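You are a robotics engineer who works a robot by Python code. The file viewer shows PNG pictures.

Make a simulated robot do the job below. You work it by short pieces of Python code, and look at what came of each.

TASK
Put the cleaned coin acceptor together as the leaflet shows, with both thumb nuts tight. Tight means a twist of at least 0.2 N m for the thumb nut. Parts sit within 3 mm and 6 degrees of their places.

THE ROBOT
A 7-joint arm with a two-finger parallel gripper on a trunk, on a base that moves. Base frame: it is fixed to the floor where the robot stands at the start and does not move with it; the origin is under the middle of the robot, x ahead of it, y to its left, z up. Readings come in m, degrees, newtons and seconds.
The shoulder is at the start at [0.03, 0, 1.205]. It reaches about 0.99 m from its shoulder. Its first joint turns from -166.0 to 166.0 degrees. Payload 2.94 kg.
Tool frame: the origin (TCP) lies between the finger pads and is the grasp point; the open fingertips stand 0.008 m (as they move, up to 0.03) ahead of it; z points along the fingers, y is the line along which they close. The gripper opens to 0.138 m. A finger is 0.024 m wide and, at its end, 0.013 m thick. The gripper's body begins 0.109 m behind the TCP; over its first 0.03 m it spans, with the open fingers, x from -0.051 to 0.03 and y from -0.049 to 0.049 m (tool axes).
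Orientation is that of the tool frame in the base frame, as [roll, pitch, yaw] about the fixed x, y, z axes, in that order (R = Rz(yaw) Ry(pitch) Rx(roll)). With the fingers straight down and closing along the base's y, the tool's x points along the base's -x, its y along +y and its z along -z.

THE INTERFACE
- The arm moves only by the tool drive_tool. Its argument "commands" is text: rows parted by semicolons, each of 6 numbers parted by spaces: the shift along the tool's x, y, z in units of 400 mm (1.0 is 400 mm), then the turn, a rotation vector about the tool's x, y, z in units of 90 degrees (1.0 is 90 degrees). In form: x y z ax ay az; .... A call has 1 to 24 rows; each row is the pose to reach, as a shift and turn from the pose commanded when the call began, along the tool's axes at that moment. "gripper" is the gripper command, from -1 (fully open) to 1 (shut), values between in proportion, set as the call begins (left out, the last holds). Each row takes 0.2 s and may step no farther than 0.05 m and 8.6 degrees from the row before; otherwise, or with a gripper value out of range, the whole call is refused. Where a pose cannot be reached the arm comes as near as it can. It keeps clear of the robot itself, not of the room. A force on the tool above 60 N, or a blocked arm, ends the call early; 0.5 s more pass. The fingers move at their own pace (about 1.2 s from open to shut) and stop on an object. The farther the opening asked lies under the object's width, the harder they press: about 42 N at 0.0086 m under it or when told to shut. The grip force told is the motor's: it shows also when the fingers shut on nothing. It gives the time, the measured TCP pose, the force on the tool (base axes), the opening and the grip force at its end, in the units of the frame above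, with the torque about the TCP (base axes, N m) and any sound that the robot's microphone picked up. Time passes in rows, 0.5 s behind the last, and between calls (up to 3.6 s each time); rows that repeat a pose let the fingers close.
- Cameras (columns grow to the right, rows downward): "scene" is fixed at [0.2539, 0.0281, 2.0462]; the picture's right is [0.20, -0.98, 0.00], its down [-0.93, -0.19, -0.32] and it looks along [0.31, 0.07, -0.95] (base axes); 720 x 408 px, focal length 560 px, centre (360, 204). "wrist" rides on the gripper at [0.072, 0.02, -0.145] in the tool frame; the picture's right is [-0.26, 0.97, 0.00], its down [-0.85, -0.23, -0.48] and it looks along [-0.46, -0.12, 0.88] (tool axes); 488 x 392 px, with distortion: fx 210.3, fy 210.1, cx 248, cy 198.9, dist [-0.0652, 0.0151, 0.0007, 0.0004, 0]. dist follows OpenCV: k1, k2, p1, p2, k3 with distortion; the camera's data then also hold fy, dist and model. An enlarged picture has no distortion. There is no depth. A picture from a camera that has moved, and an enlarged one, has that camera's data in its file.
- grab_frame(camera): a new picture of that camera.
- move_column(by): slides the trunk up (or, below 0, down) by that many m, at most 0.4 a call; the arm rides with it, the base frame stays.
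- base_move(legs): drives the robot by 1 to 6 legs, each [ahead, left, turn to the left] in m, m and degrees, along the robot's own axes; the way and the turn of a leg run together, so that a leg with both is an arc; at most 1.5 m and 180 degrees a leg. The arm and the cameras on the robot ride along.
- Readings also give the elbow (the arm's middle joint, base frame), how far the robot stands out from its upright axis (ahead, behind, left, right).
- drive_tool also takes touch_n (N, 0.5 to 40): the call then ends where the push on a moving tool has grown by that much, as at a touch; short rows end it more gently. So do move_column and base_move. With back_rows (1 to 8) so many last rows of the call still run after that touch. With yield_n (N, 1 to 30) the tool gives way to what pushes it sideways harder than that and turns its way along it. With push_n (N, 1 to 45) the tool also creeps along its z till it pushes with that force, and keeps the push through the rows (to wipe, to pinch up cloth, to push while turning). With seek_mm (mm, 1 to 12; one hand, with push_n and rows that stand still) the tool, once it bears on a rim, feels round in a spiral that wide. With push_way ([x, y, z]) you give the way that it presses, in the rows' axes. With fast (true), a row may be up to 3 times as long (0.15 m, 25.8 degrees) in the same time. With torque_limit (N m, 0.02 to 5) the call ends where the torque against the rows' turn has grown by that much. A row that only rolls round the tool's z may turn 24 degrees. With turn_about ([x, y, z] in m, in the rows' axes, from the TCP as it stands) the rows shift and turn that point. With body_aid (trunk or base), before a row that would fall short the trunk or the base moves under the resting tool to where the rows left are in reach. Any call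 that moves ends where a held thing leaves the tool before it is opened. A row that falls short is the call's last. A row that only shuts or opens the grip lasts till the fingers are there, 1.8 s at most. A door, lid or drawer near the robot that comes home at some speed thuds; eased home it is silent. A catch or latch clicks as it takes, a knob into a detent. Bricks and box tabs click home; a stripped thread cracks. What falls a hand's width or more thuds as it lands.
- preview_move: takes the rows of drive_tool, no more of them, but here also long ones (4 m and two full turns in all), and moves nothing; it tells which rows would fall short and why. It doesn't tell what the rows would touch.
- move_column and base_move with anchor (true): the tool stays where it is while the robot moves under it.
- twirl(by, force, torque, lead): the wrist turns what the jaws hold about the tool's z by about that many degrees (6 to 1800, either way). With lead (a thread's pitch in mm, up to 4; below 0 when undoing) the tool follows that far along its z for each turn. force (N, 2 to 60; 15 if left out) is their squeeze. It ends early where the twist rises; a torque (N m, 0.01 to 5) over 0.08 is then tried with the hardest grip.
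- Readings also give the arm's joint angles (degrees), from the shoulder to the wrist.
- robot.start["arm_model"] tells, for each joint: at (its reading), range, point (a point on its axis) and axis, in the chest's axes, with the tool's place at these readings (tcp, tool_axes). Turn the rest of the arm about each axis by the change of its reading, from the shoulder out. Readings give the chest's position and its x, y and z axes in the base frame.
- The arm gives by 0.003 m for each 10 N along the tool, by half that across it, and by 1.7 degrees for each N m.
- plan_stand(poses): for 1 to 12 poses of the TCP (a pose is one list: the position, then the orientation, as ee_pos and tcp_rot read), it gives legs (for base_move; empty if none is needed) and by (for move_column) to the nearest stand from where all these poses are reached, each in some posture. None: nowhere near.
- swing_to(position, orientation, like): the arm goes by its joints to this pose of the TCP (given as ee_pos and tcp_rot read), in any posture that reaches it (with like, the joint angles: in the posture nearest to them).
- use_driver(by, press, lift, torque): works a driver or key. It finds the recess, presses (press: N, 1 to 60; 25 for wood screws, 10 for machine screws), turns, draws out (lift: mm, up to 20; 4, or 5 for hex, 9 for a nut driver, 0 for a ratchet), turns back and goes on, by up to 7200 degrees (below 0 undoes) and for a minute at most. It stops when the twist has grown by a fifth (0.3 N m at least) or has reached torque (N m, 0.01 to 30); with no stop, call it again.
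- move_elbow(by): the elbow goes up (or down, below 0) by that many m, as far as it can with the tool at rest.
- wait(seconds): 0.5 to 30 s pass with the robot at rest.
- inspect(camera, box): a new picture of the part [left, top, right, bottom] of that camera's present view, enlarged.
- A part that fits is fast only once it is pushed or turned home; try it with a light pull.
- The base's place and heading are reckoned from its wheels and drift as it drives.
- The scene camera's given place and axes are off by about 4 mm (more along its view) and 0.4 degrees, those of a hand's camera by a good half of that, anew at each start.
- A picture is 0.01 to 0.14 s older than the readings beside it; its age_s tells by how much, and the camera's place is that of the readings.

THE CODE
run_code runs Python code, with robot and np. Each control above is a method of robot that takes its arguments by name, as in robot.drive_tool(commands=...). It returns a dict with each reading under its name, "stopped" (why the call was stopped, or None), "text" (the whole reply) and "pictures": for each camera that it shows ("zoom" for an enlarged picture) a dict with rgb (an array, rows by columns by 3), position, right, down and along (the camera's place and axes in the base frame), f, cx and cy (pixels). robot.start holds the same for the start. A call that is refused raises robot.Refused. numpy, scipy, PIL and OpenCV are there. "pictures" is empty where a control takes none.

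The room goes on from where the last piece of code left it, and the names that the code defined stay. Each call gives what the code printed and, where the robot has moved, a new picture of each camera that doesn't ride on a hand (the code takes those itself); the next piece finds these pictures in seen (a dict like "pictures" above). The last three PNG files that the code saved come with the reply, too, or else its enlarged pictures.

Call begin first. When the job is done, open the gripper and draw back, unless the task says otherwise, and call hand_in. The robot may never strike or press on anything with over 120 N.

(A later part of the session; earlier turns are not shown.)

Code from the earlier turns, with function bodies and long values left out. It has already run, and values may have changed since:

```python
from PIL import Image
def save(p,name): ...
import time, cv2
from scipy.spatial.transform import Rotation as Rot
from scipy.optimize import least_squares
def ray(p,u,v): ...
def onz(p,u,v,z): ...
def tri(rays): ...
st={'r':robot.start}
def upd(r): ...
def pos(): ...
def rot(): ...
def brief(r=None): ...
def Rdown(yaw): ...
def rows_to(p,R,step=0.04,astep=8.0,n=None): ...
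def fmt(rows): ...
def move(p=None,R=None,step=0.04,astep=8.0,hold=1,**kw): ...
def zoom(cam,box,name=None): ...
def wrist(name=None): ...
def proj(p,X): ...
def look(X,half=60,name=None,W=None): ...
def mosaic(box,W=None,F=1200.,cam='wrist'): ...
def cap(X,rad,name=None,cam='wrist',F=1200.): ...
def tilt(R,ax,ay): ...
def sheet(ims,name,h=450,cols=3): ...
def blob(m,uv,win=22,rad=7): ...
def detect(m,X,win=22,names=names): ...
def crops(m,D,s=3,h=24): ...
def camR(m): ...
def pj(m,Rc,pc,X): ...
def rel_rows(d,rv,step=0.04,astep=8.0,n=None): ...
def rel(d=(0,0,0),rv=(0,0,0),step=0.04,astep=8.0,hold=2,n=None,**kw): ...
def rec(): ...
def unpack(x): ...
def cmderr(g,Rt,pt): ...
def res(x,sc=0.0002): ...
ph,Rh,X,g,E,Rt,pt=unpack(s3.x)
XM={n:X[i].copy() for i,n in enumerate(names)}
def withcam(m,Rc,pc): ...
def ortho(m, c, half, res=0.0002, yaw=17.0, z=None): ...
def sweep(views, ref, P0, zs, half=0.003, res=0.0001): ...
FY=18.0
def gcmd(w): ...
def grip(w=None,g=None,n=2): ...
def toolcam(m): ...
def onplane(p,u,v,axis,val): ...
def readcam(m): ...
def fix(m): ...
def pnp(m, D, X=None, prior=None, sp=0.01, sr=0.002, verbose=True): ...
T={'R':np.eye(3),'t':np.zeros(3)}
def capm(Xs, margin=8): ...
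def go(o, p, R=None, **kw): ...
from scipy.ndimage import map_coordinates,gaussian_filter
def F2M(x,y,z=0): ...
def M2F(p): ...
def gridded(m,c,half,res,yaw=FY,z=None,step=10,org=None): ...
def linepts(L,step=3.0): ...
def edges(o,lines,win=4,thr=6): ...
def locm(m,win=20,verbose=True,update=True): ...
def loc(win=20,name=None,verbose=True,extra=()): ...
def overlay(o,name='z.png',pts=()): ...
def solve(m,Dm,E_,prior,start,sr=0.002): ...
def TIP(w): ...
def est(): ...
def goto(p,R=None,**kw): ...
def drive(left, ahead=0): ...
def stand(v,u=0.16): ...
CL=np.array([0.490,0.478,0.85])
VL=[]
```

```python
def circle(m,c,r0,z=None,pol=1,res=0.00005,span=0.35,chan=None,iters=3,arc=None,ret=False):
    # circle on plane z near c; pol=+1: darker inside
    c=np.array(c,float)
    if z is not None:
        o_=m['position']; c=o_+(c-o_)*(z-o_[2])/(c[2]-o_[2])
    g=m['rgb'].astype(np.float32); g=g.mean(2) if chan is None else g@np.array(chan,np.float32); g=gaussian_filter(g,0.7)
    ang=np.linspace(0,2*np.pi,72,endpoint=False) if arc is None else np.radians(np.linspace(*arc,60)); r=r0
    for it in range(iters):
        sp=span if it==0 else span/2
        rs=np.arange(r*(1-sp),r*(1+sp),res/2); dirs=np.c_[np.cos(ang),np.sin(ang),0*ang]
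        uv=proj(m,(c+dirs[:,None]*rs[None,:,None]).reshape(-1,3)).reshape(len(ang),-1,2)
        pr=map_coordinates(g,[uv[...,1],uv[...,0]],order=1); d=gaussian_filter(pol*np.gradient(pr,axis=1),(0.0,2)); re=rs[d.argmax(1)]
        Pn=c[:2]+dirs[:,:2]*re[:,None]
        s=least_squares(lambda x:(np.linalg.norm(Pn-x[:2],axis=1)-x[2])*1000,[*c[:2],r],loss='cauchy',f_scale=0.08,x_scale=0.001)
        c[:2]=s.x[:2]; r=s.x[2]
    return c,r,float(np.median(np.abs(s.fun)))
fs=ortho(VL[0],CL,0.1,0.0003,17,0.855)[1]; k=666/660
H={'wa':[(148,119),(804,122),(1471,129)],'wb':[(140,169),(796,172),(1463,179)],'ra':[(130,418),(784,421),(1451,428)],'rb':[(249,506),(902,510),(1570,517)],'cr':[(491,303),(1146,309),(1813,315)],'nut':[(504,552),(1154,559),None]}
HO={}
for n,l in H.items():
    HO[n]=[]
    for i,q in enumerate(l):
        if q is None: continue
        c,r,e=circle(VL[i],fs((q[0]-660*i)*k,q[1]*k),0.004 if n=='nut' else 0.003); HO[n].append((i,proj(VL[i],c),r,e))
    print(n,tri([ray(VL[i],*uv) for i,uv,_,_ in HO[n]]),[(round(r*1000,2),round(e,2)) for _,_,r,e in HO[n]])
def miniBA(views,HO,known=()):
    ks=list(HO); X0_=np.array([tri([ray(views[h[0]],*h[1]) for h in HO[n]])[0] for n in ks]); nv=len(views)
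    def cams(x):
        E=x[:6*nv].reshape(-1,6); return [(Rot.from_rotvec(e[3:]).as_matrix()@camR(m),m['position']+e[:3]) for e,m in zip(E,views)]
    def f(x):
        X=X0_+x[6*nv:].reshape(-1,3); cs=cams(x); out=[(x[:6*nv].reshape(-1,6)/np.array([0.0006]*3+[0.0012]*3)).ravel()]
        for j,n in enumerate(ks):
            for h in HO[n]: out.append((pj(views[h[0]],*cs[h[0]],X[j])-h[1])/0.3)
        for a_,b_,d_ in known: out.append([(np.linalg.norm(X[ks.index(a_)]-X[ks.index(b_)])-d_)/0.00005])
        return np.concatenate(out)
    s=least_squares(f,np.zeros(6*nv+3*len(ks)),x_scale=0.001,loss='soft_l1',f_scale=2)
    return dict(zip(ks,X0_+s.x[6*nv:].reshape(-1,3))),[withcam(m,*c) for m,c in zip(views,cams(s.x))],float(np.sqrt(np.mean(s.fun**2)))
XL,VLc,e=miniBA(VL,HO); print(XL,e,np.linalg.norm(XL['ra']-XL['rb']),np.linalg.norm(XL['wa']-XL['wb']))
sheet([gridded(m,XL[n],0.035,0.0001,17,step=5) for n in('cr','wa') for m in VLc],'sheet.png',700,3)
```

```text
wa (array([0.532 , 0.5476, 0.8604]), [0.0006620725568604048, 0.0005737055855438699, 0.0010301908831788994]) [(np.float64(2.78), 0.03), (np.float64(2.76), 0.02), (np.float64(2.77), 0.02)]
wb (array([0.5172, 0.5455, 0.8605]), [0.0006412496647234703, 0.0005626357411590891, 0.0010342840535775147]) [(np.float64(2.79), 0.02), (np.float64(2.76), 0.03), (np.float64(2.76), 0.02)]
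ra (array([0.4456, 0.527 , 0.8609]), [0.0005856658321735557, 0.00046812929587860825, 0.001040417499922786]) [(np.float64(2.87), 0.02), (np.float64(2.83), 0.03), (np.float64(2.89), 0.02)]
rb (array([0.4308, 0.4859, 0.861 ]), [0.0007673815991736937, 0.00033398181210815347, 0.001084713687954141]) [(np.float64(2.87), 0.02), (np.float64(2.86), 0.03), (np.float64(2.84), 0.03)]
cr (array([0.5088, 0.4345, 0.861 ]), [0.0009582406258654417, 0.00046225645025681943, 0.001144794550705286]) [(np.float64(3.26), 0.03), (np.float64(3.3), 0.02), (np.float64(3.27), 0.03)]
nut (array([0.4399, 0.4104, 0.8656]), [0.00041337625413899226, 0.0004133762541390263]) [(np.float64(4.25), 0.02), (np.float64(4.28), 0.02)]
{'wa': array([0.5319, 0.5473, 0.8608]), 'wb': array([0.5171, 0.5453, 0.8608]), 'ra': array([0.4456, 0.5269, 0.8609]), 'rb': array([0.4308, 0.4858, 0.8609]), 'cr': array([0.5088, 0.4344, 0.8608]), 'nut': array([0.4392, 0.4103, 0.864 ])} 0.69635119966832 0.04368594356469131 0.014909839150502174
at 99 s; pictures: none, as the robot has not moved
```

View /workdir/runs/start0/sheet.png

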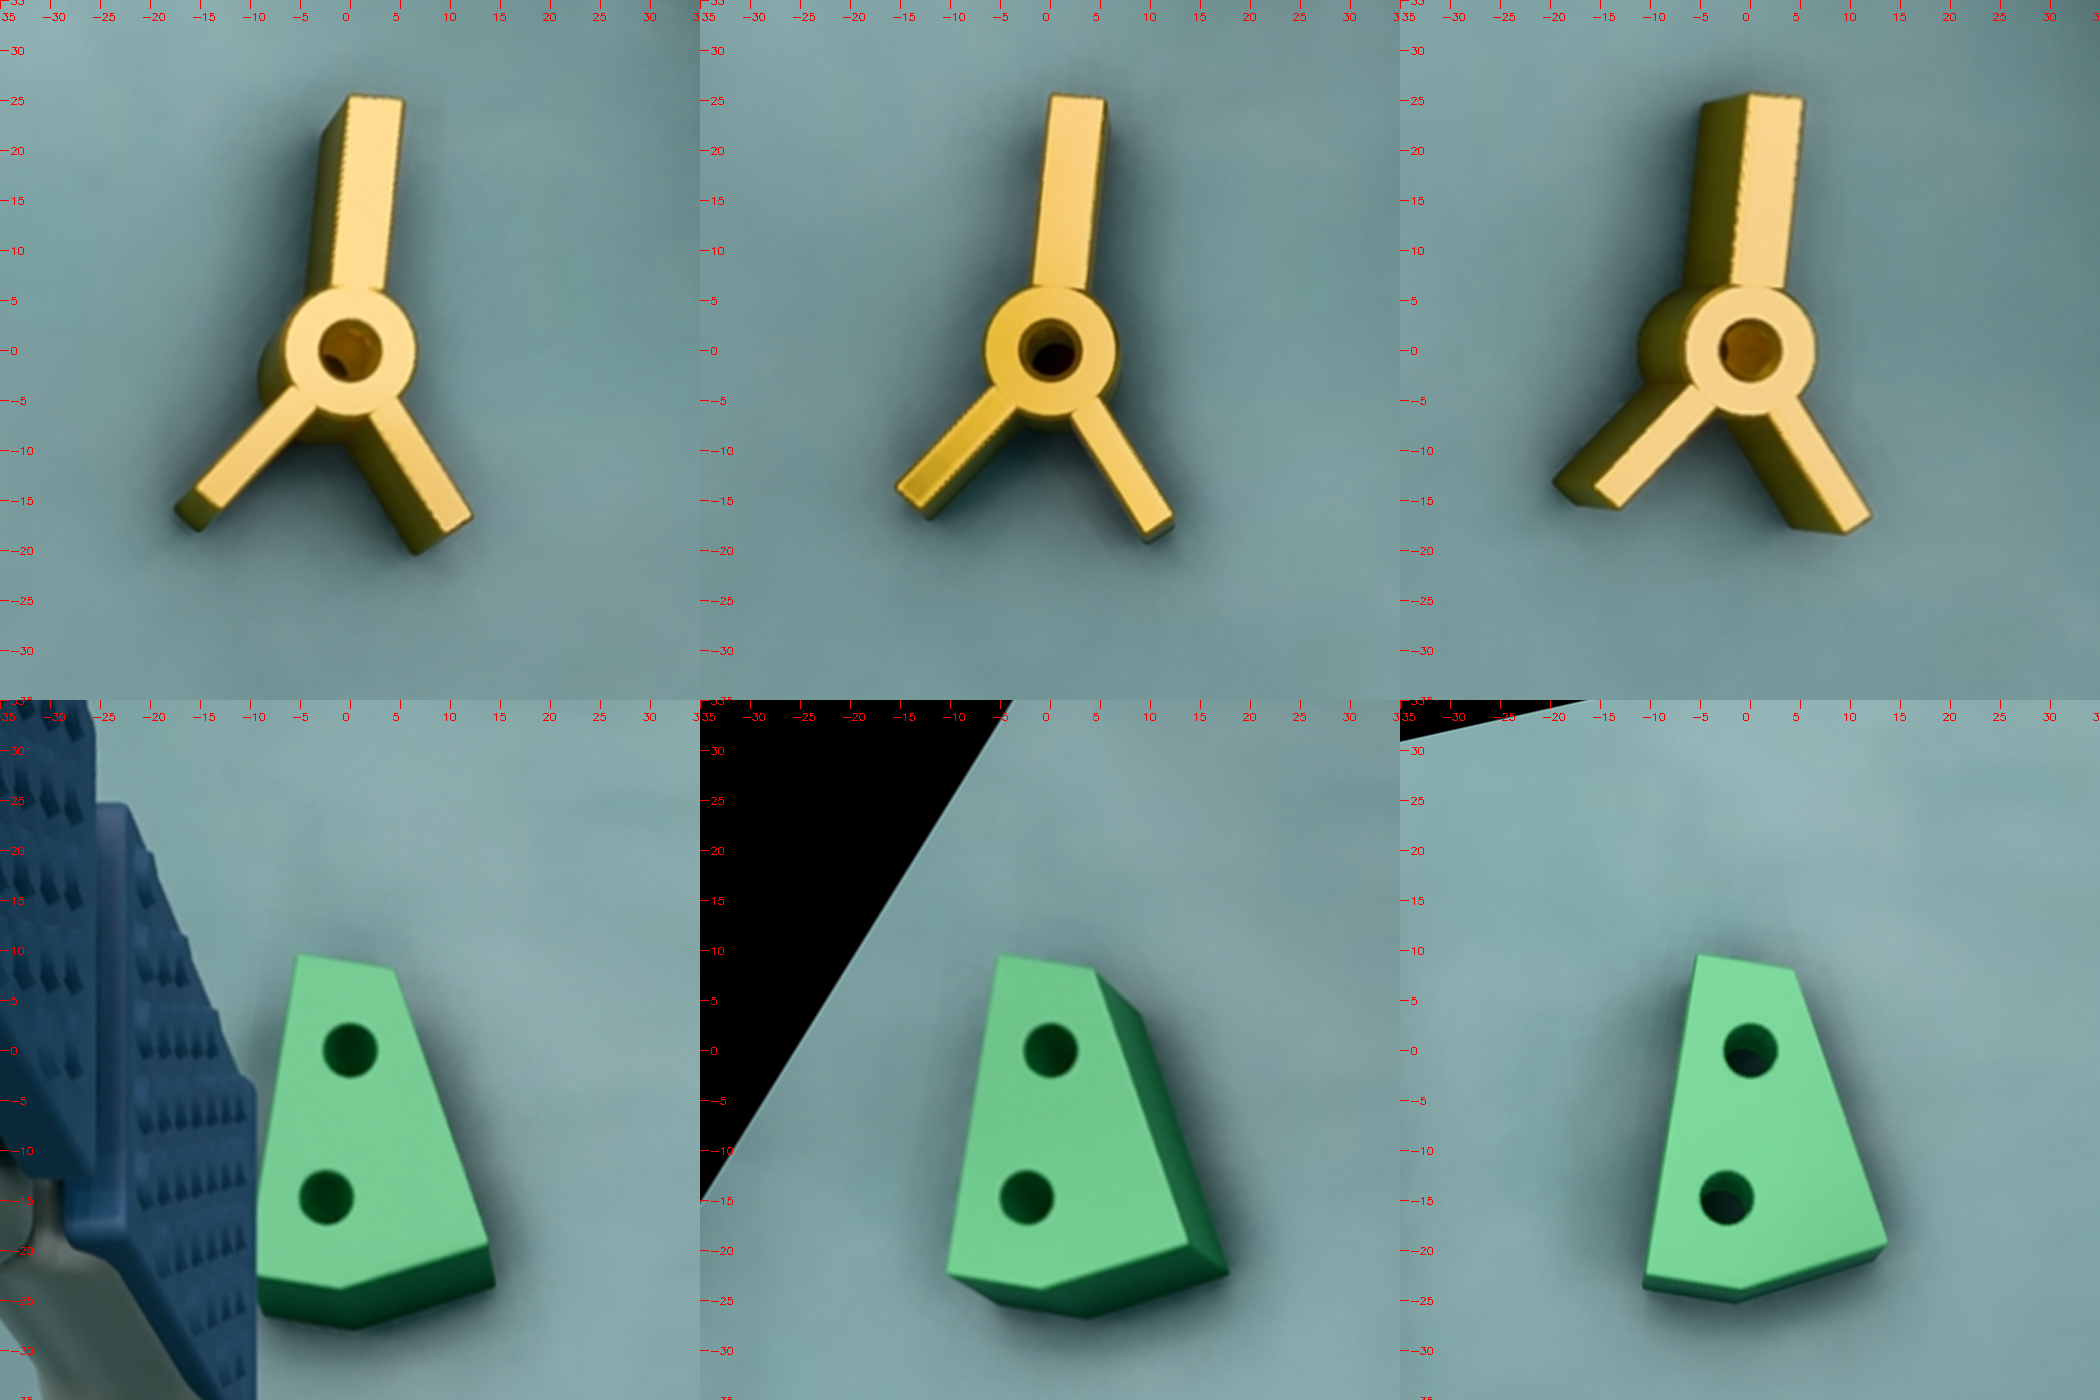

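```python
def depth_below(m,top,bot):
    # top: true 3D corner; bot: point on the ray to the corner beneath it
    o_=m['position']; d=bot-o_; t=((top-o_)[:2]@d[:2])/(d[:2]@d[:2]); q=o_+t*d; return top[2]-q[2],np.linalg.norm((q-top)[:2])
fw=ortho(VLc[0],XL['wa'],0.035,0.0001,17)[1]; fc=ortho(VLc[0],XL['cr'],0.035,0.0001,17)[1]
print(depth_below(VLc[1],fw(488,544),fw(529,574)),depth_below(VLc[0],fw(488,544),fw(495,585)),depth_below(VLc[1],fw(394,269),fw(442,316)),depth_below(VLc[2],fc(350,94),fc(302,104)),depth_below(VLc[0],fc(446,533),fc(416,554)))
def heading(d): return float(np.degrees(np.arctan2(d[1],d[0])))
stem=fc(378,96); tipL=fc(219,508); tipR=fc(446,533)
print('stem',heading(stem-XL['cr']),np.linalg.norm(stem-XL['cr']),'fork',heading(tipL-tipR),np.linalg.norm(tipL-tipR),np.linalg.norm((tipL+tipR)/2-XL['cr']))
gc=(stem+(tipL+tipR)/2)/2; hs=heading(stem-(tipL+tipR)/2); print(gc,hs,np.linalg.norm(stem-(tipL+tipR)/2))
grip(0.058,n=3)
goto([gc[0],gc[1],0.861+0.03+0.02],Rdown(hs-90)); brief()
m=fix(cap([gc[0],gc[1],0.861],0.04,'z.png'))
```

```text
(np.float64(0.010338821341623894), np.float64(7.815112074748627e-05)) (np.float64(0.009999512255746135), np.float64(9.281253195499067e-05)) (np.float64(0.011484932825190808), np.float64(0.00015052019787960554)) (np.float64(0.010464337531064238), np.float64(0.0001314619030950277)) (np.float64(0.010328349521644853), np.float64(1.8242411613686843e-05))
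stem 10.709329226644961 0.02555386467836128 fork 100.71522001584012 0.022837250272307305 0.01713957409039091
[0.5129 0.4351 0.8608] 10.882113577425052 0.04269314933335322
t 103.2 pos [0.5134, 0.4356, 0.9104] rot [-179.8, -0.2, 100.4] F [-0.2, -0.2, 0.0] T [0.0, -0.01, 0.01] w 0.0573 gf 0.1 stop None
   >> mean force: [-0.04, 0.38, 0.21]
   >> joints allow a turn about the tool's z of: [140.0, -320.0]
at 103 s; pictures: scene, z.png
```

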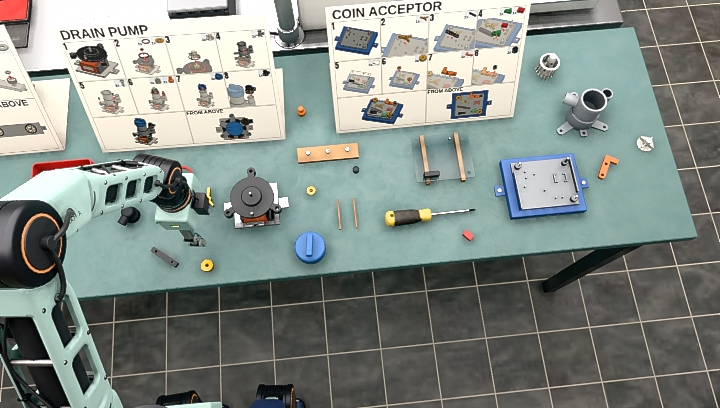

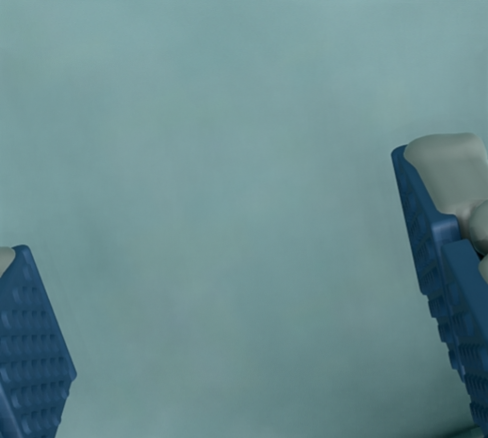

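```python
W=wrist('w.png'); print({k:v for k,v in W.items() if k!='rgb'})
zoom('scene',[120,140,300,290],'z.png')
print(st['r']['text'])
```

```text
{'position': array([0.5193, 0.5111, 1.0563]), 'right': array([ 0.9966, -0.0817, -0.0054]), 'down': array([-0.0694, -0.8769,  0.4756]), 'along': array([-0.0437, -0.4737, -0.8796]), 'f': 210.3, 'cx': 248.0, 'cy': 198.9, 'fy': 210.1, 'dist': array([-0.0652,  0.0151,  0.0007,  0.0004,  0.    ]), 'model': 'radial', 'age_s': 0.095}
time: 103.2
ee_pos: [0.5134, 0.4356, 0.9104]
tcp_rot: [-179.8, -0.2, 100.4]
wrist_force: [-0.2, -0.2, 0.0]
mean force: [-0.04, 0.38, 0.21]
torque: [0.0, -0.01, 0.01]
gripper_width: 0.0573
grip_force: 0.1
joint angles: [-3.7, 36.4, -11.3, 116.6, 14.5, 28.6, 78.2]
elbow: [0.317, 0.4305, 1.4755]
joints allow a turn about the tool's z of: [140.0, -320.0]
trunk travel left (down, up): [-0.425, 0.028]
robot x, y, heading: [0.0641, 0.3431, 17.1]
stands out: [0.509, 0.283, 0.283, 0.283]
chest position: [0.0618, 0.3429, 1.2047]
chest axes: [[0.9566, 0.2914, 0.0], [-0.2914, 0.9566, 0.0], [0.0, 0.0, 1.0]]
at 103 s; pictures: w.png, z.png
```

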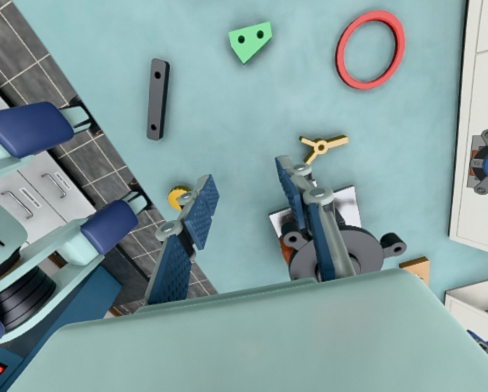

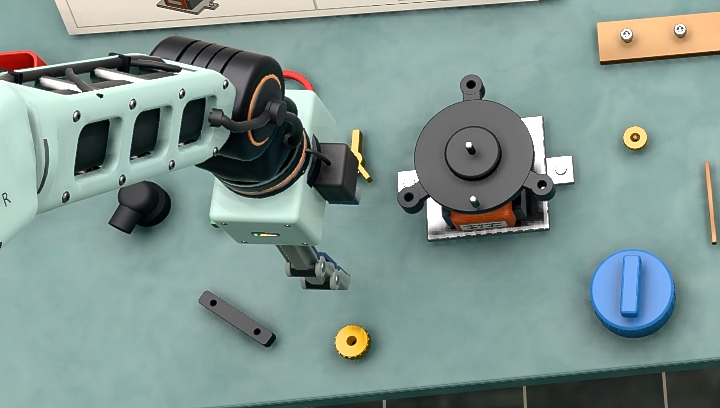

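```python
Wf=fix(W); cr=onz(Wf,321,147,0.861); print('cradle now',cr)
for n,uv in dict(wa=(241,39),ra=(157,75),rb=(154,127)).items(): print(n,onz(Wf,*uv,0.861),XL[n])
Sz=zoom('scene',[120,140,300,290])
print('ear',tri([ray(Wf,293,239),ray(Sz,410,197)]),'ear2',tri([ray(Wf,395,247),ray(Sz,471,83)]))
rel((0,0,-0.06)); brief()
m1=fix(cap(cr,0.05,'z.png'))
```

```text
cradle now [0.5846 0.4547 0.861 ]
wa [0.517  0.5448 0.861 ] [0.5319 0.5473 0.8608]
ra [0.4456 0.5265 0.861 ] [0.4456 0.5269 0.8609]
rb [0.4317 0.4855 0.861 ] [0.4308 0.4858 0.8609]
ear (array([0.5547, 0.3793, 0.9015]), [0.002564677063799869, 0.002564677063799871]) ear2 (array([0.6597, 0.3577, 0.8986]), [0.002113086511155495, 0.0021130865111557507])
t 104.1 pos [0.5115, 0.4378, 0.973] rot [-179.8, -0.2, 100.5] F [0.3, 0.1, -0.2] T [-0.02, 0.0, 0.03] w 0.0573 gf 0.1 stop None
   >> mean force: [-0.34, -0.17, 0.95]
   >> joints allow a turn about the tool's z of: [130.0, -320.0]
at 104 s; pictures: scene, z.png
```

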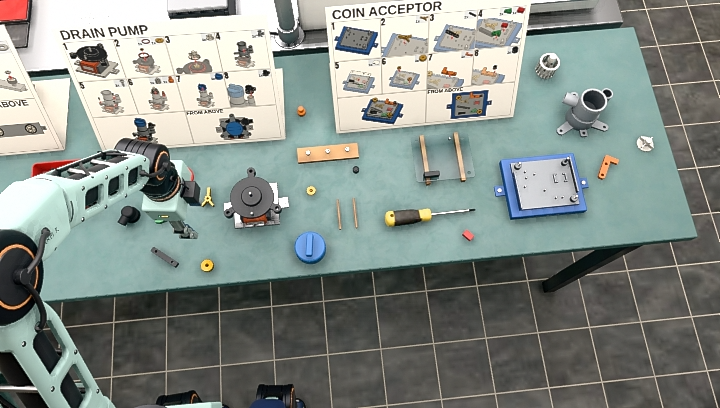

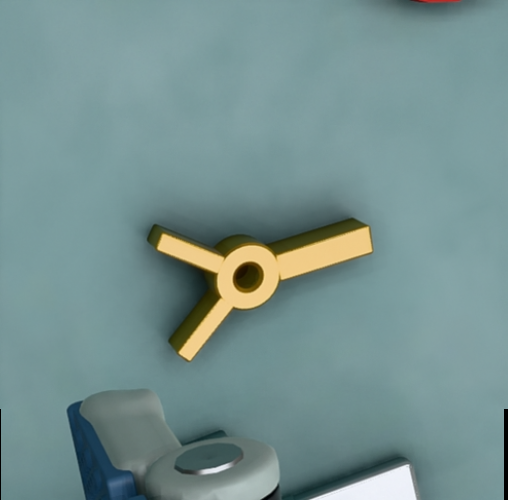

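```python
def seg(a,b,step=1.0,trim=0.8):
    a,b=np.array(a,float),np.array(b,float); L=np.linalg.norm(b-a); t=(b-a)/L; s=np.linspace(trim,L-trim,max(2,int(L/step)))
    return np.c_[a+s[:,None]*t,np.tile([t[1],-t[0]],(len(s),1))]   # outline counter-clockwise -> outward normal
def poly(pts,**k): return np.vstack([seg(pts[i],pts[(i+1)%len(pts)],**k) for i in range(len(pts))])
def arc(c,r,a0=0,a1=360,hole=False,n=24):
    a=np.radians(np.linspace(a0,a1,n,endpoint=False)); d=np.c_[np.cos(a),np.sin(a)]
    return np.c_[np.array(c)+r*d,-d if hole else d]
def rot2(t): t=np.radians(t); return np.array([[np.cos(t),-np.sin(t)],[np.sin(t),np.cos(t)]])
def bar(ang,r0,r1,h):
    R=rot2(ang); q=[R@p for p in [(r0,-h),(r1,-h),(r1,h),(r0,h)]]; return np.vstack([seg(q[i],q[i+1]) for i in range(3)])
MOD={'cradle':np.vstack([arc((0,0),3.25,hole=True),arc((0,0),6.5,35,115,n=8),arc((0,0),6.5,245,325,n=8),bar(0,7,25.5,2.65),bar(142,7,20.4,1.65),bar(218,7,20.4,1.65)])}
def upcam(m):
    # camera in a hand-fixed frame with z up: (x,y,z)_h = (-x,y,-z)_tool ; equals the base axes at yaw 0
    Fm=np.diag([-1.,1,-1]); return withcam(m,Fm@Rh,Fm@ph)
def fit(m,mod,x,y,th,z,wins=(2.0,0.8,0.4),freez=False,name=None,tiltv=(0,0),mask=None,verbose=True,inside=0.5):
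    # x,y,z in mm; th in degrees
    img=cv2.GaussianBlur(m['rgb'].astype(np.float32),(0,0),0.7); P=np.array([x,y,th,z],float)
    if mask is not None: mod=mod[mask(mod)]
    def world(P,pts): 
        q=pts@rot2(P[2]).T; return np.concatenate([q+P[:2],P[3]+(q@np.array(tiltv,float))[...,None]],-1)/1000
    for win in wins:
        ss=np.arange(-win-0.3,win+0.31,0.04); pts=mod[:,None,:2]+ss[None,:,None]*mod[:,None,2:]
        uv=proj(m,world(P,pts).reshape(-1,3)).reshape(len(mod),-1,2)
        pr=np.stack([map_coordinates(img[...,c],[uv[...,1],uv[...,0]],order=1) for c in range(3)],-1)
        ui=proj(m,world(P,mod[:,:2]-max(inside,min(win,1.2))*mod[:,2:])); ci=np.stack([map_coordinates(img[...,c],[ui[:,1],ui[:,0]],order=1) for c in range(3)],-1)
        ref=np.median(ci,0); dist=np.linalg.norm(pr-ref,axis=2); sc=max(25.,np.percentile(np.linalg.norm(ci-ref,axis=1),60)*2.5)
        d=gaussian_filter(np.gradient(np.tanh(dist/(2.5*sc)) if win>0.5 else np.linalg.norm(pr-ci[:,None],axis=2)/(2.5*sc),axis=1),(0,2))
        i=d.argmax(1); ok=(i>3)&(i<len(ss)-4)&(d.max(1)>0.004)&(dist[np.arange(len(mod)),np.maximum(i-7,0)]<2*sc)
        U=uv[np.arange(len(mod)),i][ok]; M=mod[ok]
        rays=np.array([ray(m,*u)[1] for u in U]); o_=m['position']*1000
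        def f(v):
            Q=np.r_[v[:3],v[3] if freez else z]; nrm=np.r_[-np.array(tiltv,float),1]; c=np.array([Q[0],Q[1],Q[3]])
            t=((c-o_)@nrm)/(rays@nrm); q=((o_+rays*t[:,None])[:,:2]-Q[:2])@rot2(Q[2])
            return np.r_[((q-M[:,:2])*M[:,2:]).sum(1),(v[3]-z)*0.02,(v[2]-th)*0.002]
        s=least_squares(f,P,loss='soft_l1' if win>1 else 'cauchy',f_scale=0.1); P=s.x.copy()
        if not freez: P[3]=z
    e=s.fun[:-2]
    if verbose: print('fit x,y,th,z',P.round(2),'n',int((np.abs(e)<0.2).sum()),'/',len(mod),'bias %.2f mad %.2f'%(np.median(e),np.median(np.abs(e))))
    if name:
        uv=proj(m,world(P,mod[:,:2])); lo=np.maximum(uv.min(0)-70,0).astype(int); hi=(uv.max(0)+70).astype(int)
        im=m['rgb'][lo[1]:hi[1],lo[0]:hi[0]]; k=min(2,700/max(im.shape[:2])); im=cv2.resize(im,None,fx=k,fy=k,interpolation=cv2.INTER_CUBIC)
        for u in uv: cv2.circle(im,tuple(((u-lo+0.5)*k-0.5).round().astype(int).tolist()),1,(255,0,255),-1)
        Image.fromarray(im).save(name)
    return P
fit(VLc[0],MOD['cradle'],*XL['cr'][:2]*1000,10.8,860.8,freez=True)
h0=heading(onz(m1,371,240,0.8608)-onz(m1,248,276,0.8608)); c0=onz(m1,248,276,0.8608)
Pc=fit(m1,MOD['cradle'],*c0[:2]*1000,h0,860.8,name='z.png')
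gc=Pc[:2]/1000+rot2(Pc[2])@[0.0042,0]
goto([gc[0],gc[1],0.96],Rdown(Pc[2]-90)); goto([gc[0],gc[1],0.912],Rdown(Pc[2]-90),step=0.02); brief()
m2=fix(cap([gc[0],gc[1],0.861],0.045))
Pc2=fit(m2,MOD['cradle'],*Pc,name='z2.png')
```

```text
fit x,y,th,z [508.96 434.31  10.97 860.07] n 118 / 139 bias 0.01 mad 0.05
fit x,y,th,z [586.93 452.84  12.87 860.8 ] n 136 / 139 bias 0.03 mad 0.06
t 106.3 pos [0.5907, 0.452, 0.9117] rot [179.9, 0.3, 103.1] F [-0.7, -0.2, 0.3] T [0.0, 0.02, 0.01] w 0.0579 gf 0.1 stop None
   >> mean force: [0.2, 0.12, 0.09]
   >> joints allow a turn about the tool's z of: [130.0, -310.0]
fit x,y,th,z [584.64 452.89  12.83 860.8 ] n 136 / 139 bias -0.03 mad 0.07
at 106 s; pictures: scene, z.png, z2.png
```

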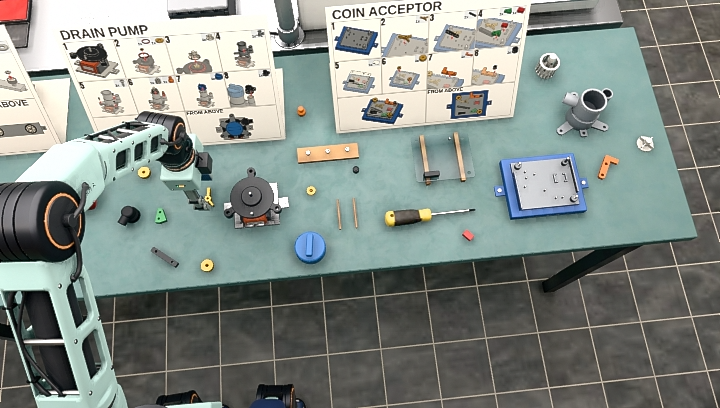

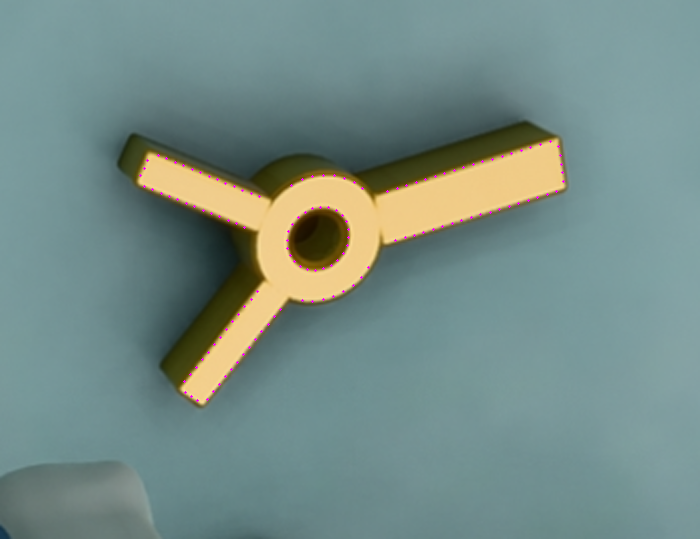

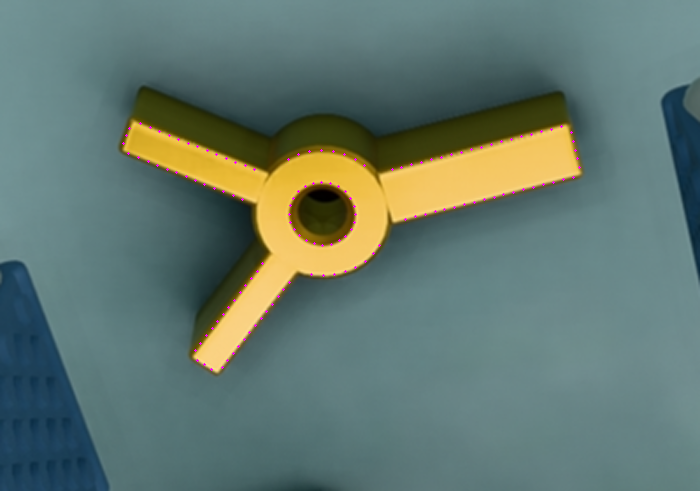

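```python
def hrel(dx=0,dy=0,dz=0,dth=0,**kw): return rel((-dx/1000,dy/1000,-dz/1000),(0,0,-dth),**kw)
def hcap(rad=0.04,c=(0,0,-0.025)):
    W=wrist(); a=np.linspace(0,2*np.pi,16); uv=proj(upcam(W),np.array(c)+np.c_[rad*np.cos(a),rad*np.sin(a),0*a])
    m=mosaic([*uv.min(0),*uv.max(0)],W); h=upcam(m); h['raw']=m; return h
def level():
    # the lean of the tool from the vertical, from the readings
    e=est(); return Rot.from_matrix(e['Rt']).as_euler('xyz',degrees=True)
h=hcap(0.035,(0,0,-0.05)); zt=860.8-est()['pt'][2]*1000
P_=fit(h,MOD['cradle'],0,-4.2,90,zt,wins=(3,2,0.8,0.4))
g_=P_[:2]+rot2(P_[2])@[4.2,0]; print(g_)
hrel(g_[0],g_[1],-(-zt-26),P_[2]-90,step=0.01); brief()
h=hcap(0.035); zt=860.8-est()['pt'][2]*1000
P_=fit(h,MOD['cradle'],0,-4.2,90,zt,wins=(3,2,0.8,0.4)); g_=P_[:2]+rot2(P_[2])@[4.2,0]; print(g_)
r=hrel(0,0,-12,step=0.0007,hold=0,touch_n=2.5); upd(robot.wait(seconds=0.5)); brief(); print(est()['pt'])
h=hcap(0.035); save(h,'z.png')
P_=fit(h,MOD['cradle'],*P_[:3],-(TIP(0.058)*1000-10.3),freez=True)
```

```text
fit x,y,th,z [ -1.7   -4.85  89.8  -50.2 ] n 136 / 139 bias -0.02 mad 0.07
[-1.6903 -0.649 ]
t 107.4 pos [0.5896, 0.4548, 0.8884] rot [179.9, 0.3, 103.1] F [0.2, 0.1, 0.0] T [-0.02, -0.01, 0.02] w 0.0573 gf 0.0 stop None
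   >> mean force: [0.12, -0.14, -0.05]
   >> joints allow a turn about the tool's z of: [130.0, -310.0]
fit x,y,th,z [  0.36  -3.07  89.84 -27.24] n 136 / 139 bias -0.03 mad 0.07
[0.3723 1.1332]
STOPPED: stopped in row 15: the force on the tool changed by as much as was asked; the commanded pose now lies on the row's line, as far along as the tool got
t 111.5 pos [0.5891, 0.4545, 0.8783] rot [179.9, 0.2, 103.1] F [0.5, 0.2, 0.8] T [0.0, 0.0, -0.01] w 0.0573 gf 0.2 stop None
   >> mean force: [0.38, -0.33, 0.48]
[0.5886 0.4546 0.8793]
fit x,y,th,z [  0.47  -3.08  89.85 -19.06] n 135 / 139 bias -0.02 mad 0.07
at 112 s; pictures: scene, z.png
```

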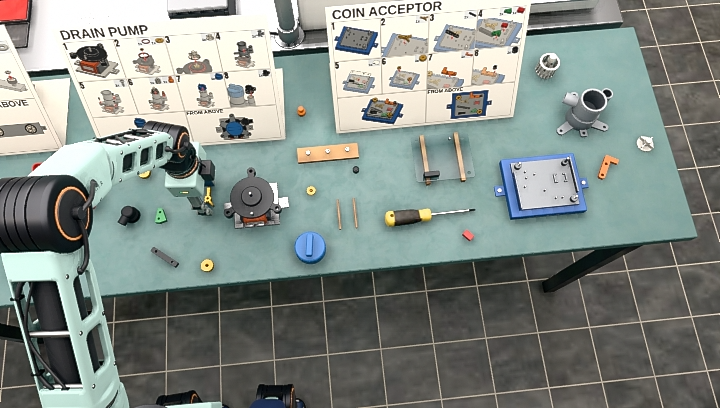

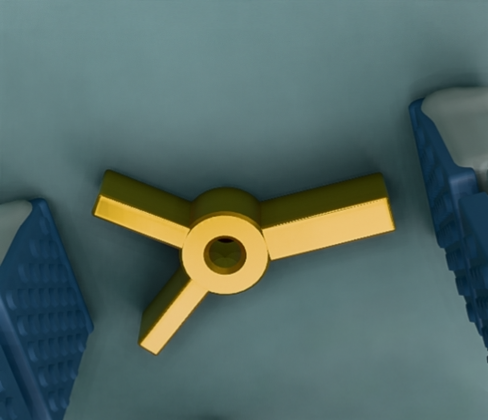

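```python
hrel(0.7,1.1,3.5); h=hcap(0.035); P_=fit(h,MOD['cradle'],0,-4.2,90,-22.5,freez=True)
grip(0.047,n=3); grip(0.0392,n=4); brief()
h=hcap(0.035); P_=fit(h,MOD['cradle'],*P_,freez=True)
hrel(0,0,30,step=0.01); brief()
h=hcap(0.035); P_=fit(h,MOD['cradle'],*P_,freez=True); save(h,'z.png')
```

```text
fit x,y,th,z [ -0.73  -4.09  89.84 -21.94] n 135 / 139 bias -0.01 mad 0.07
t 114.4 pos [0.5901, 0.4537, 0.8838] rot [179.9, 0.3, 103.1] F [-0.7, 0.2, 0.4] T [-0.01, 0.0, -0.02] w 0.0435 gf 16.1 stop None
   >> mean force: [0.02, -0.13, -0.11]
   >> joints allow a turn about the tool's z of: [130.0, -310.0]
fit x,y,th,z [ -0.69  -4.04  89.95 -22.05] n 130 / 139 bias -0.01 mad 0.08
t 115.5 pos [0.5897, 0.4536, 0.9127] rot [179.9, 0.3, 103.1] F [-0.5, 1.0, 0.0] T [0.01, 0.01, 0.02] w 0.0435 gf 16.3 stop None
   >> mean force: [-0.13, 0.02, 0.27]
   >> joints allow a turn about the tool's z of: [130.0, -310.0]
fit x,y,th,z [ -0.75  -4.    89.91 -21.96] n 133 / 139 bias -0.01 mad 0.09
at 116 s; pictures: scene, z.png
```

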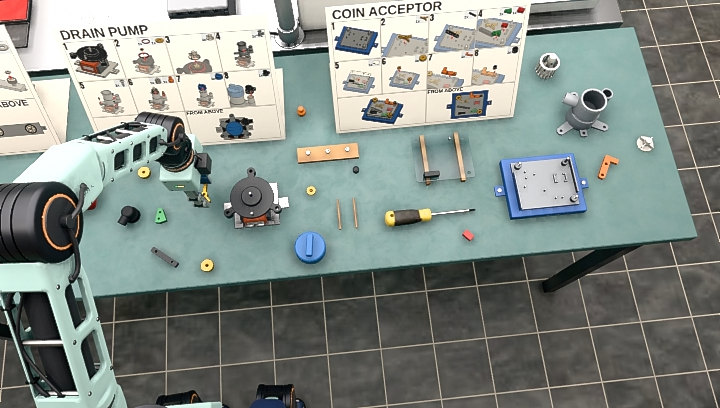

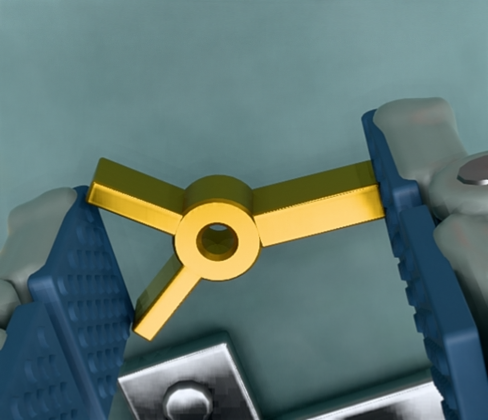

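```python
Pin=P_.copy()
def carry_pose():
    x,y,h=st['r']['robot x, y, heading']; a=np.radians(h)
    e=est(); 
    if e['pt'][2]<1.0: goto([*e['pt'][:2],1.02],step=0.025)
    goto([x+0.47*np.cos(a),y+0.47*np.sin(a),1.04],Rdown(h),step=0.03)
carry_pose(); brief()
stand(-0.47,0.165); brief()
goto([0.765,-0.285,0.985],Rdown(FY)); 
W=wrist('w.png')
m=mosaic([150,80,350,260],W); mf=fix(m); R0,p0=T['R']@mf['Rt'],T['R']@mf['pt']+T['t']; overlay(withcam(m,R0@Rh,p0+R0@ph))
```

```text
t 119.9 pos [0.5115, 0.4818, 1.0407] rot [-179.9, 0.1, -163.0] F [-0.3, -0.1, 0.4] T [-0.01, -0.06, -0.01] w 0.0435 gf 16.9 stop None
   >> mean force: [0.03, -0.06, -0.3]
   >> joints allow a turn about the tool's z of: [220.0, -220.0]
base [0.2952, -0.4182, 16.5] None
t 127.0 pos [0.7431, -0.2812, 1.0396] rot [180.0, 0.0, -163.8] F [0.9, -0.2, -0.5] T [0.03, 0.01, -0.03] w 0.0435 gf 16.1 stop None
at 128 s; pictures: scene, w.png, z.png
```

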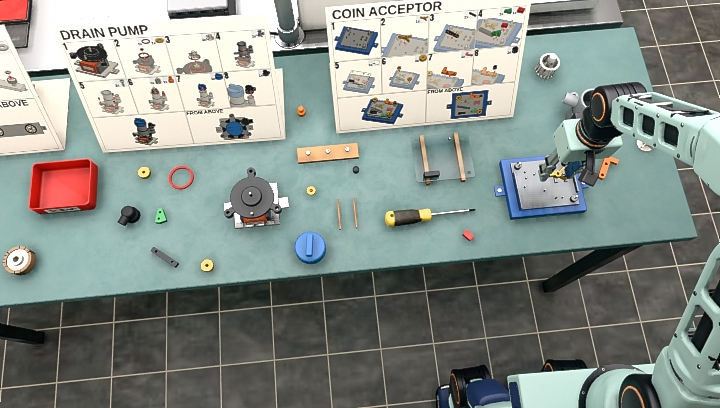

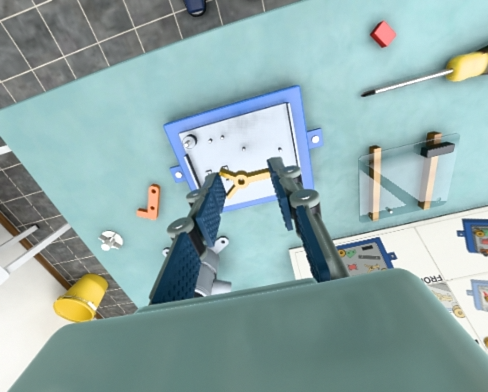

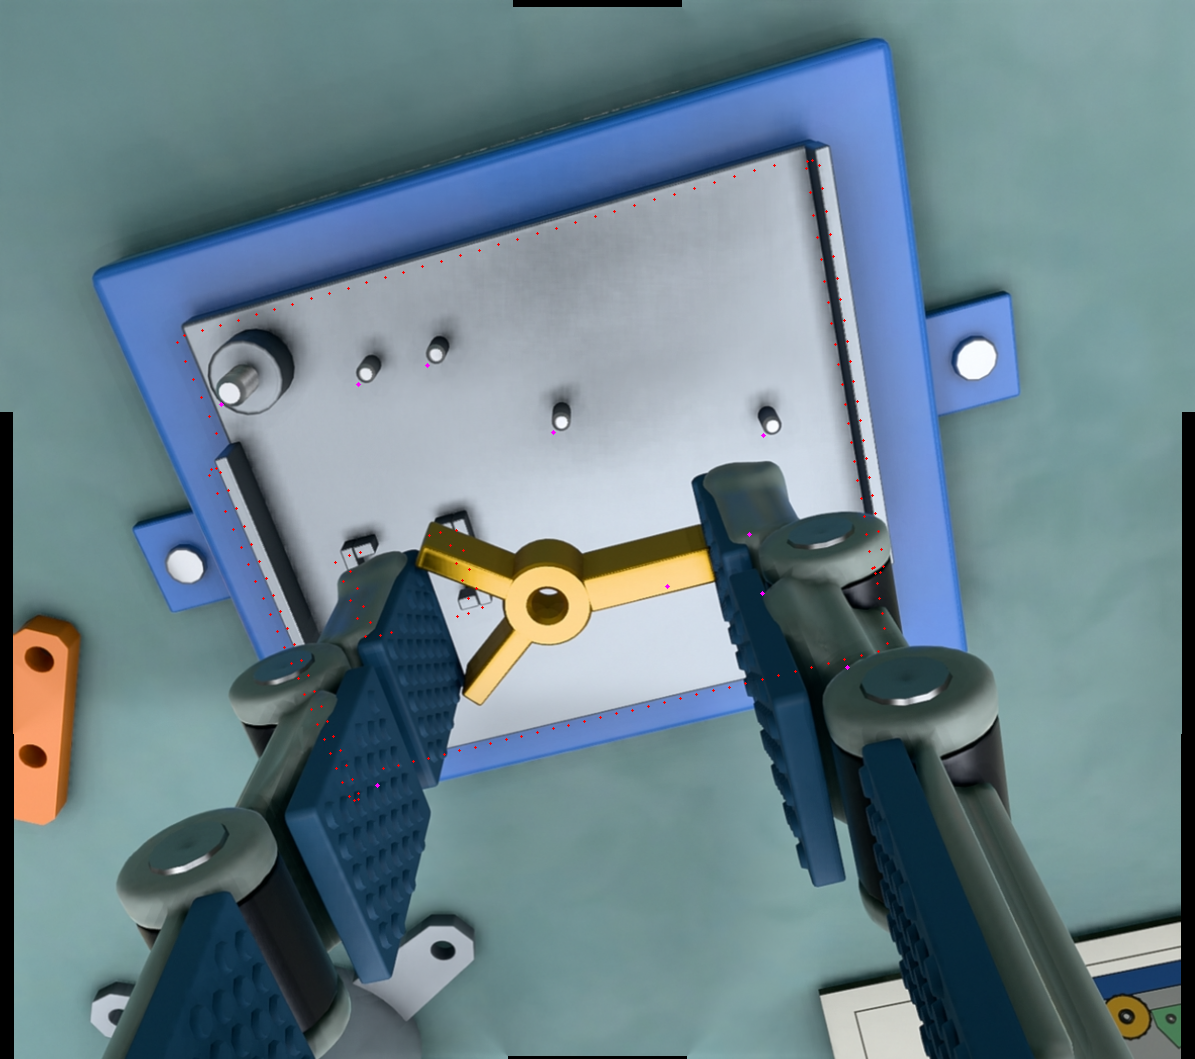

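```python
FM=np.diag([-1.,1,-1])
def partF(o,Pin,pts,dz=0):
    # part points (mm, part frame) -> fixture frame, dz below the top
    q=np.atleast_2d(pts)@rot2(Pin[2]).T+Pin[:2]; q=np.c_[q,np.full(len(q),Pin[3]-dz)]/1000
    return np.array([M2F(o['pt']+o['Rt']@FM@p) for p in q])
def toolfor(Pin,tgt,ztop):
    yaw=FY-90+tgt[2]-Pin[2]; R=Rdown(yaw)
    return F2M(tgt[0],tgt[1],ztop)-R@FM@np.array([Pin[0],Pin[1],Pin[3]])/1000,R
def perr(o,Pin,tgt,th,holes=((0,0),),verbose=True):
    q=partF(o,Pin,holes,th); want=np.array(holes,float)@rot2(tgt[2]).T+tgt[:2]
    a_=partF(o,Pin,[(0,0),(10,0)],th); ang=(heading(a_[1]-a_[0])-tgt[2]+180)%360-180
    e=q[:,:2]-want
    if verbose: print('   hole err',e.round(2).tolist(),'ang %.2f'%ang,'bottom z',q[:,2].round(2))
    return e,ang,q[:,2].mean()
def servo(Pin,tgt,th,zb,holes=((0,0),),tol=0.45,n=6,**kw):
    o=st['o']; p,R=toolfor(Pin,tgt,zb+th); gain=1.0
    for k in range(n):
        pp=o['pt']+gain*(p-o['pt']); RR=o['Rt']@Rot.from_rotvec(gain*Rot.from_matrix(o['Rt'].T@R).as_rotvec()).as_matrix()
        r=go(o,pp,RR,step=0.015,**kw); o=loc(); e,ang,z=perr(o,Pin,tgt,th,holes)
        if r['stopped']: break
        if np.linalg.norm(e,axis=1).max()<tol and abs(z-zb)<1.2 and abs(ang)<0.6: break
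        gain=1.0 if np.linalg.norm(p-o['pt'])>0.0015 else 0.7
    return o
o=locm(m,30)
TG={'cradle':np.r_[M2F(XM['pv'])[:2],180.0]}
o=servo(Pin,TG['cradle'],10.3,30,tol=1.5)
Pin=fit(upcam(o),MOD['cradle'],*Pin,freez=True)
o=servo(Pin,TG['cradle'],10.3,12); brief(); overlay(o)
```

```text
loc pins ['w1', 'w2', 'r1', 'r2', 'A'] edges (173, 174) tcp(F) [ -6.42 -10.89 108.97] lean/yaw [ 0.14 -0.19  0.03]
loc pins ['w1', 'w2', 'r1', 'r2', 's1', 'pv', 'A'] edges (216, 218) tcp(F) [-23.    23.    61.36] lean/yaw [ 0.2  -0.14  0.03]
   hole err [[1.12, 0.16]] ang -0.12 bottom z [29.11]
fit x,y,th,z [ -0.17  -4.19  89.72 -23.25] n 128 / 139 bias -0.08 mad 0.09
loc pins ['w1', 'w2', 'r1', 'r2', 'A'] edges (211, 213) tcp(F) [-24.08  23.45  47.31] lean/yaw [-0.41  0.32 -0.49]
   hole err [[-0.12, 0.96]] ang 0.21 bottom z [13.73]
loc pins ['w1', 'w2', 'r1', 'r2', 'A'] edges (207, 209) tcp(F) [-24.21  21.84  44.39] lean/yaw [ 0.16 -0.11 -0.43]
   hole err [[0.08, -0.39]] ang 0.15 bottom z [10.85]
t 130.9 pos [0.7902, -0.2557, 0.9218] rot [-179.9, 0.0, -161.6] F [0.0, -0.5, -0.5] T [0.0, -0.03, -0.02] w 0.0435 gf 16.6 stop None
   >> mean force: [-0.27, -0.45, -0.11]
   >> joints allow a turn about the tool's z of: [220.0, -220.0]
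at 131 s; pictures: scene, z.png
```

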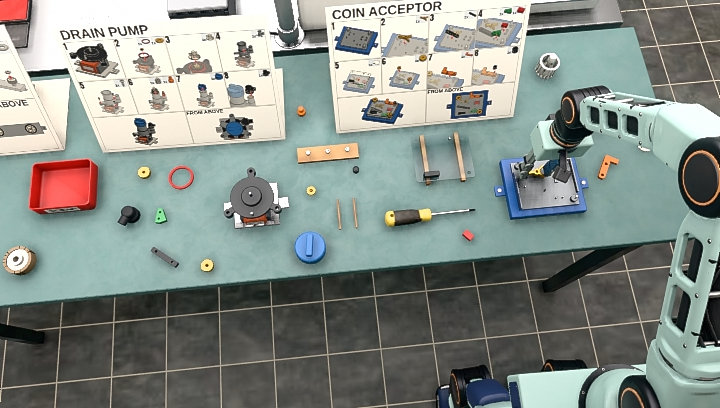

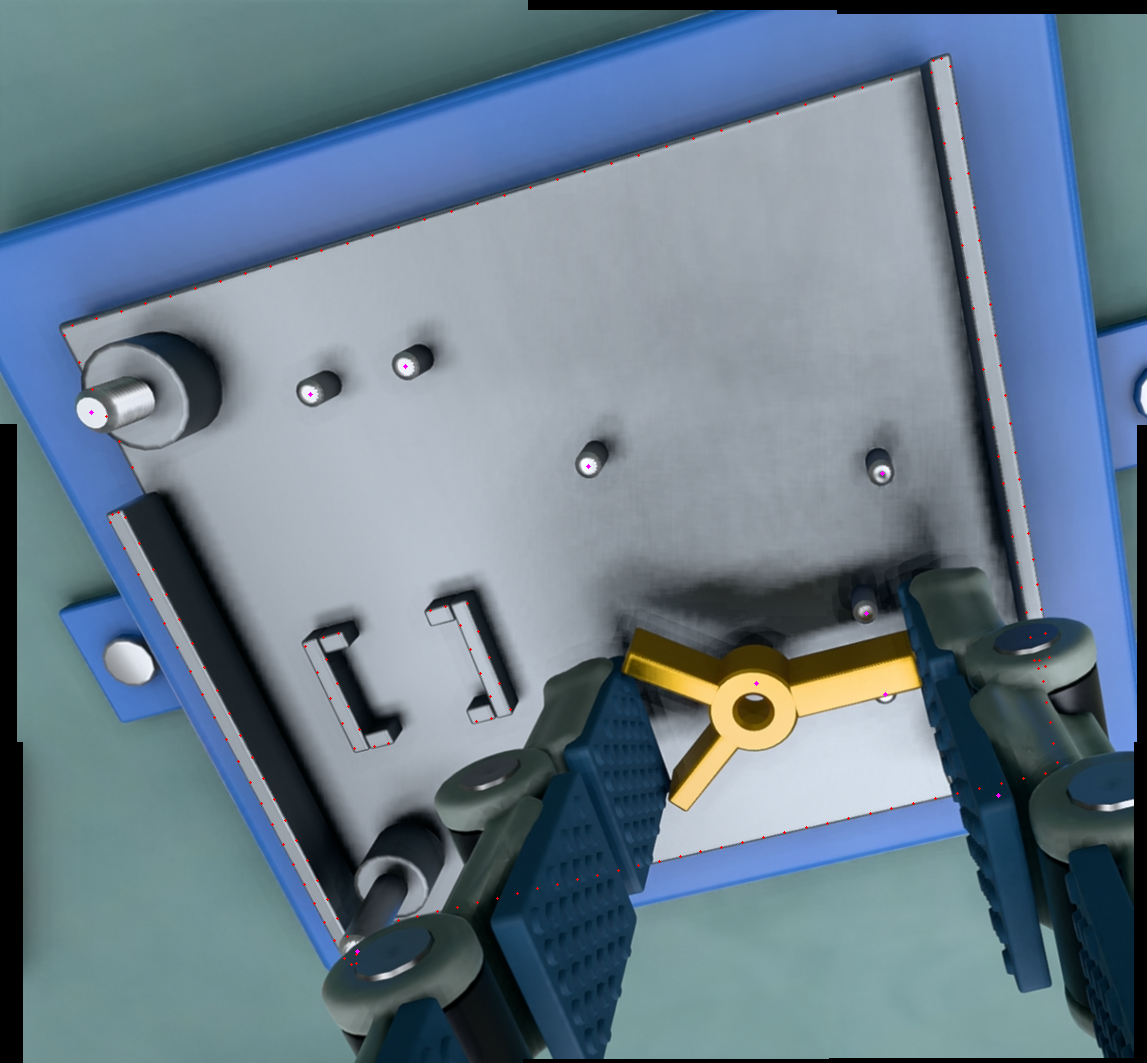

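```python
Pin=fit(upcam(o),MOD['cradle'],Pin[0],Pin[1],Pin[2],-22.0)
o=servo(Pin,TG['cradle'],10.3,11.5,tol=0.5)
r=hrel(0,0,-13,step=0.001,hold=0,touch_n=3); upd(robot.wait(seconds=0.5)); brief()
o=loc(name='z.png'); P_=fit(upcam(o),MOD['cradle'],*Pin); perr(o,P_,TG['cradle'],10.3)
```

```text
fit x,y,th,z [ -0.68  -4.04  89.75 -22.  ] n 117 / 139 bias -0.07 mad 0.10
loc pins ['w1', 'w2', 'r1', 'r2', 'A'] edges (211, 213) tcp(F) [-23.97  23.06  44.52] lean/yaw [ 0.12 -0.11  0.05]
   hole err [[0.14, 0.27]] ang -0.30 bottom z [12.22]
STOPPED: stopped in row 12: the force on the tool changed by as much as was asked; the commanded pose now lies on the row's line, as far along as the tool got
t 135.0 pos [0.7908, -0.2555, 0.9112] rot [-180.0, 0.2, -162.0] F [-1.3, 2.6, 0.0] T [0.06, -0.01, 0.01] w 0.0435 gf 16.6 stop None
   >> mean force: [-0.55, 1.97, -0.2]
loc pins ['w1', 'w2', 'r1', 'r2', 's1', 's2', 'pv', 'A'] edges (203, 204) tcp(F) [-23.5   22.47  33.76] lean/yaw [ 0.05 -0.15 -0.02]
fit x,y,th,z [ -0.68  -4.04  89.71 -22.  ] n 120 / 139 bias -0.07 mad 0.10
   hole err [[0.58, -0.28]] ang -0.27 bottom z [1.46]
at 135 s; pictures: scene, z.png
```

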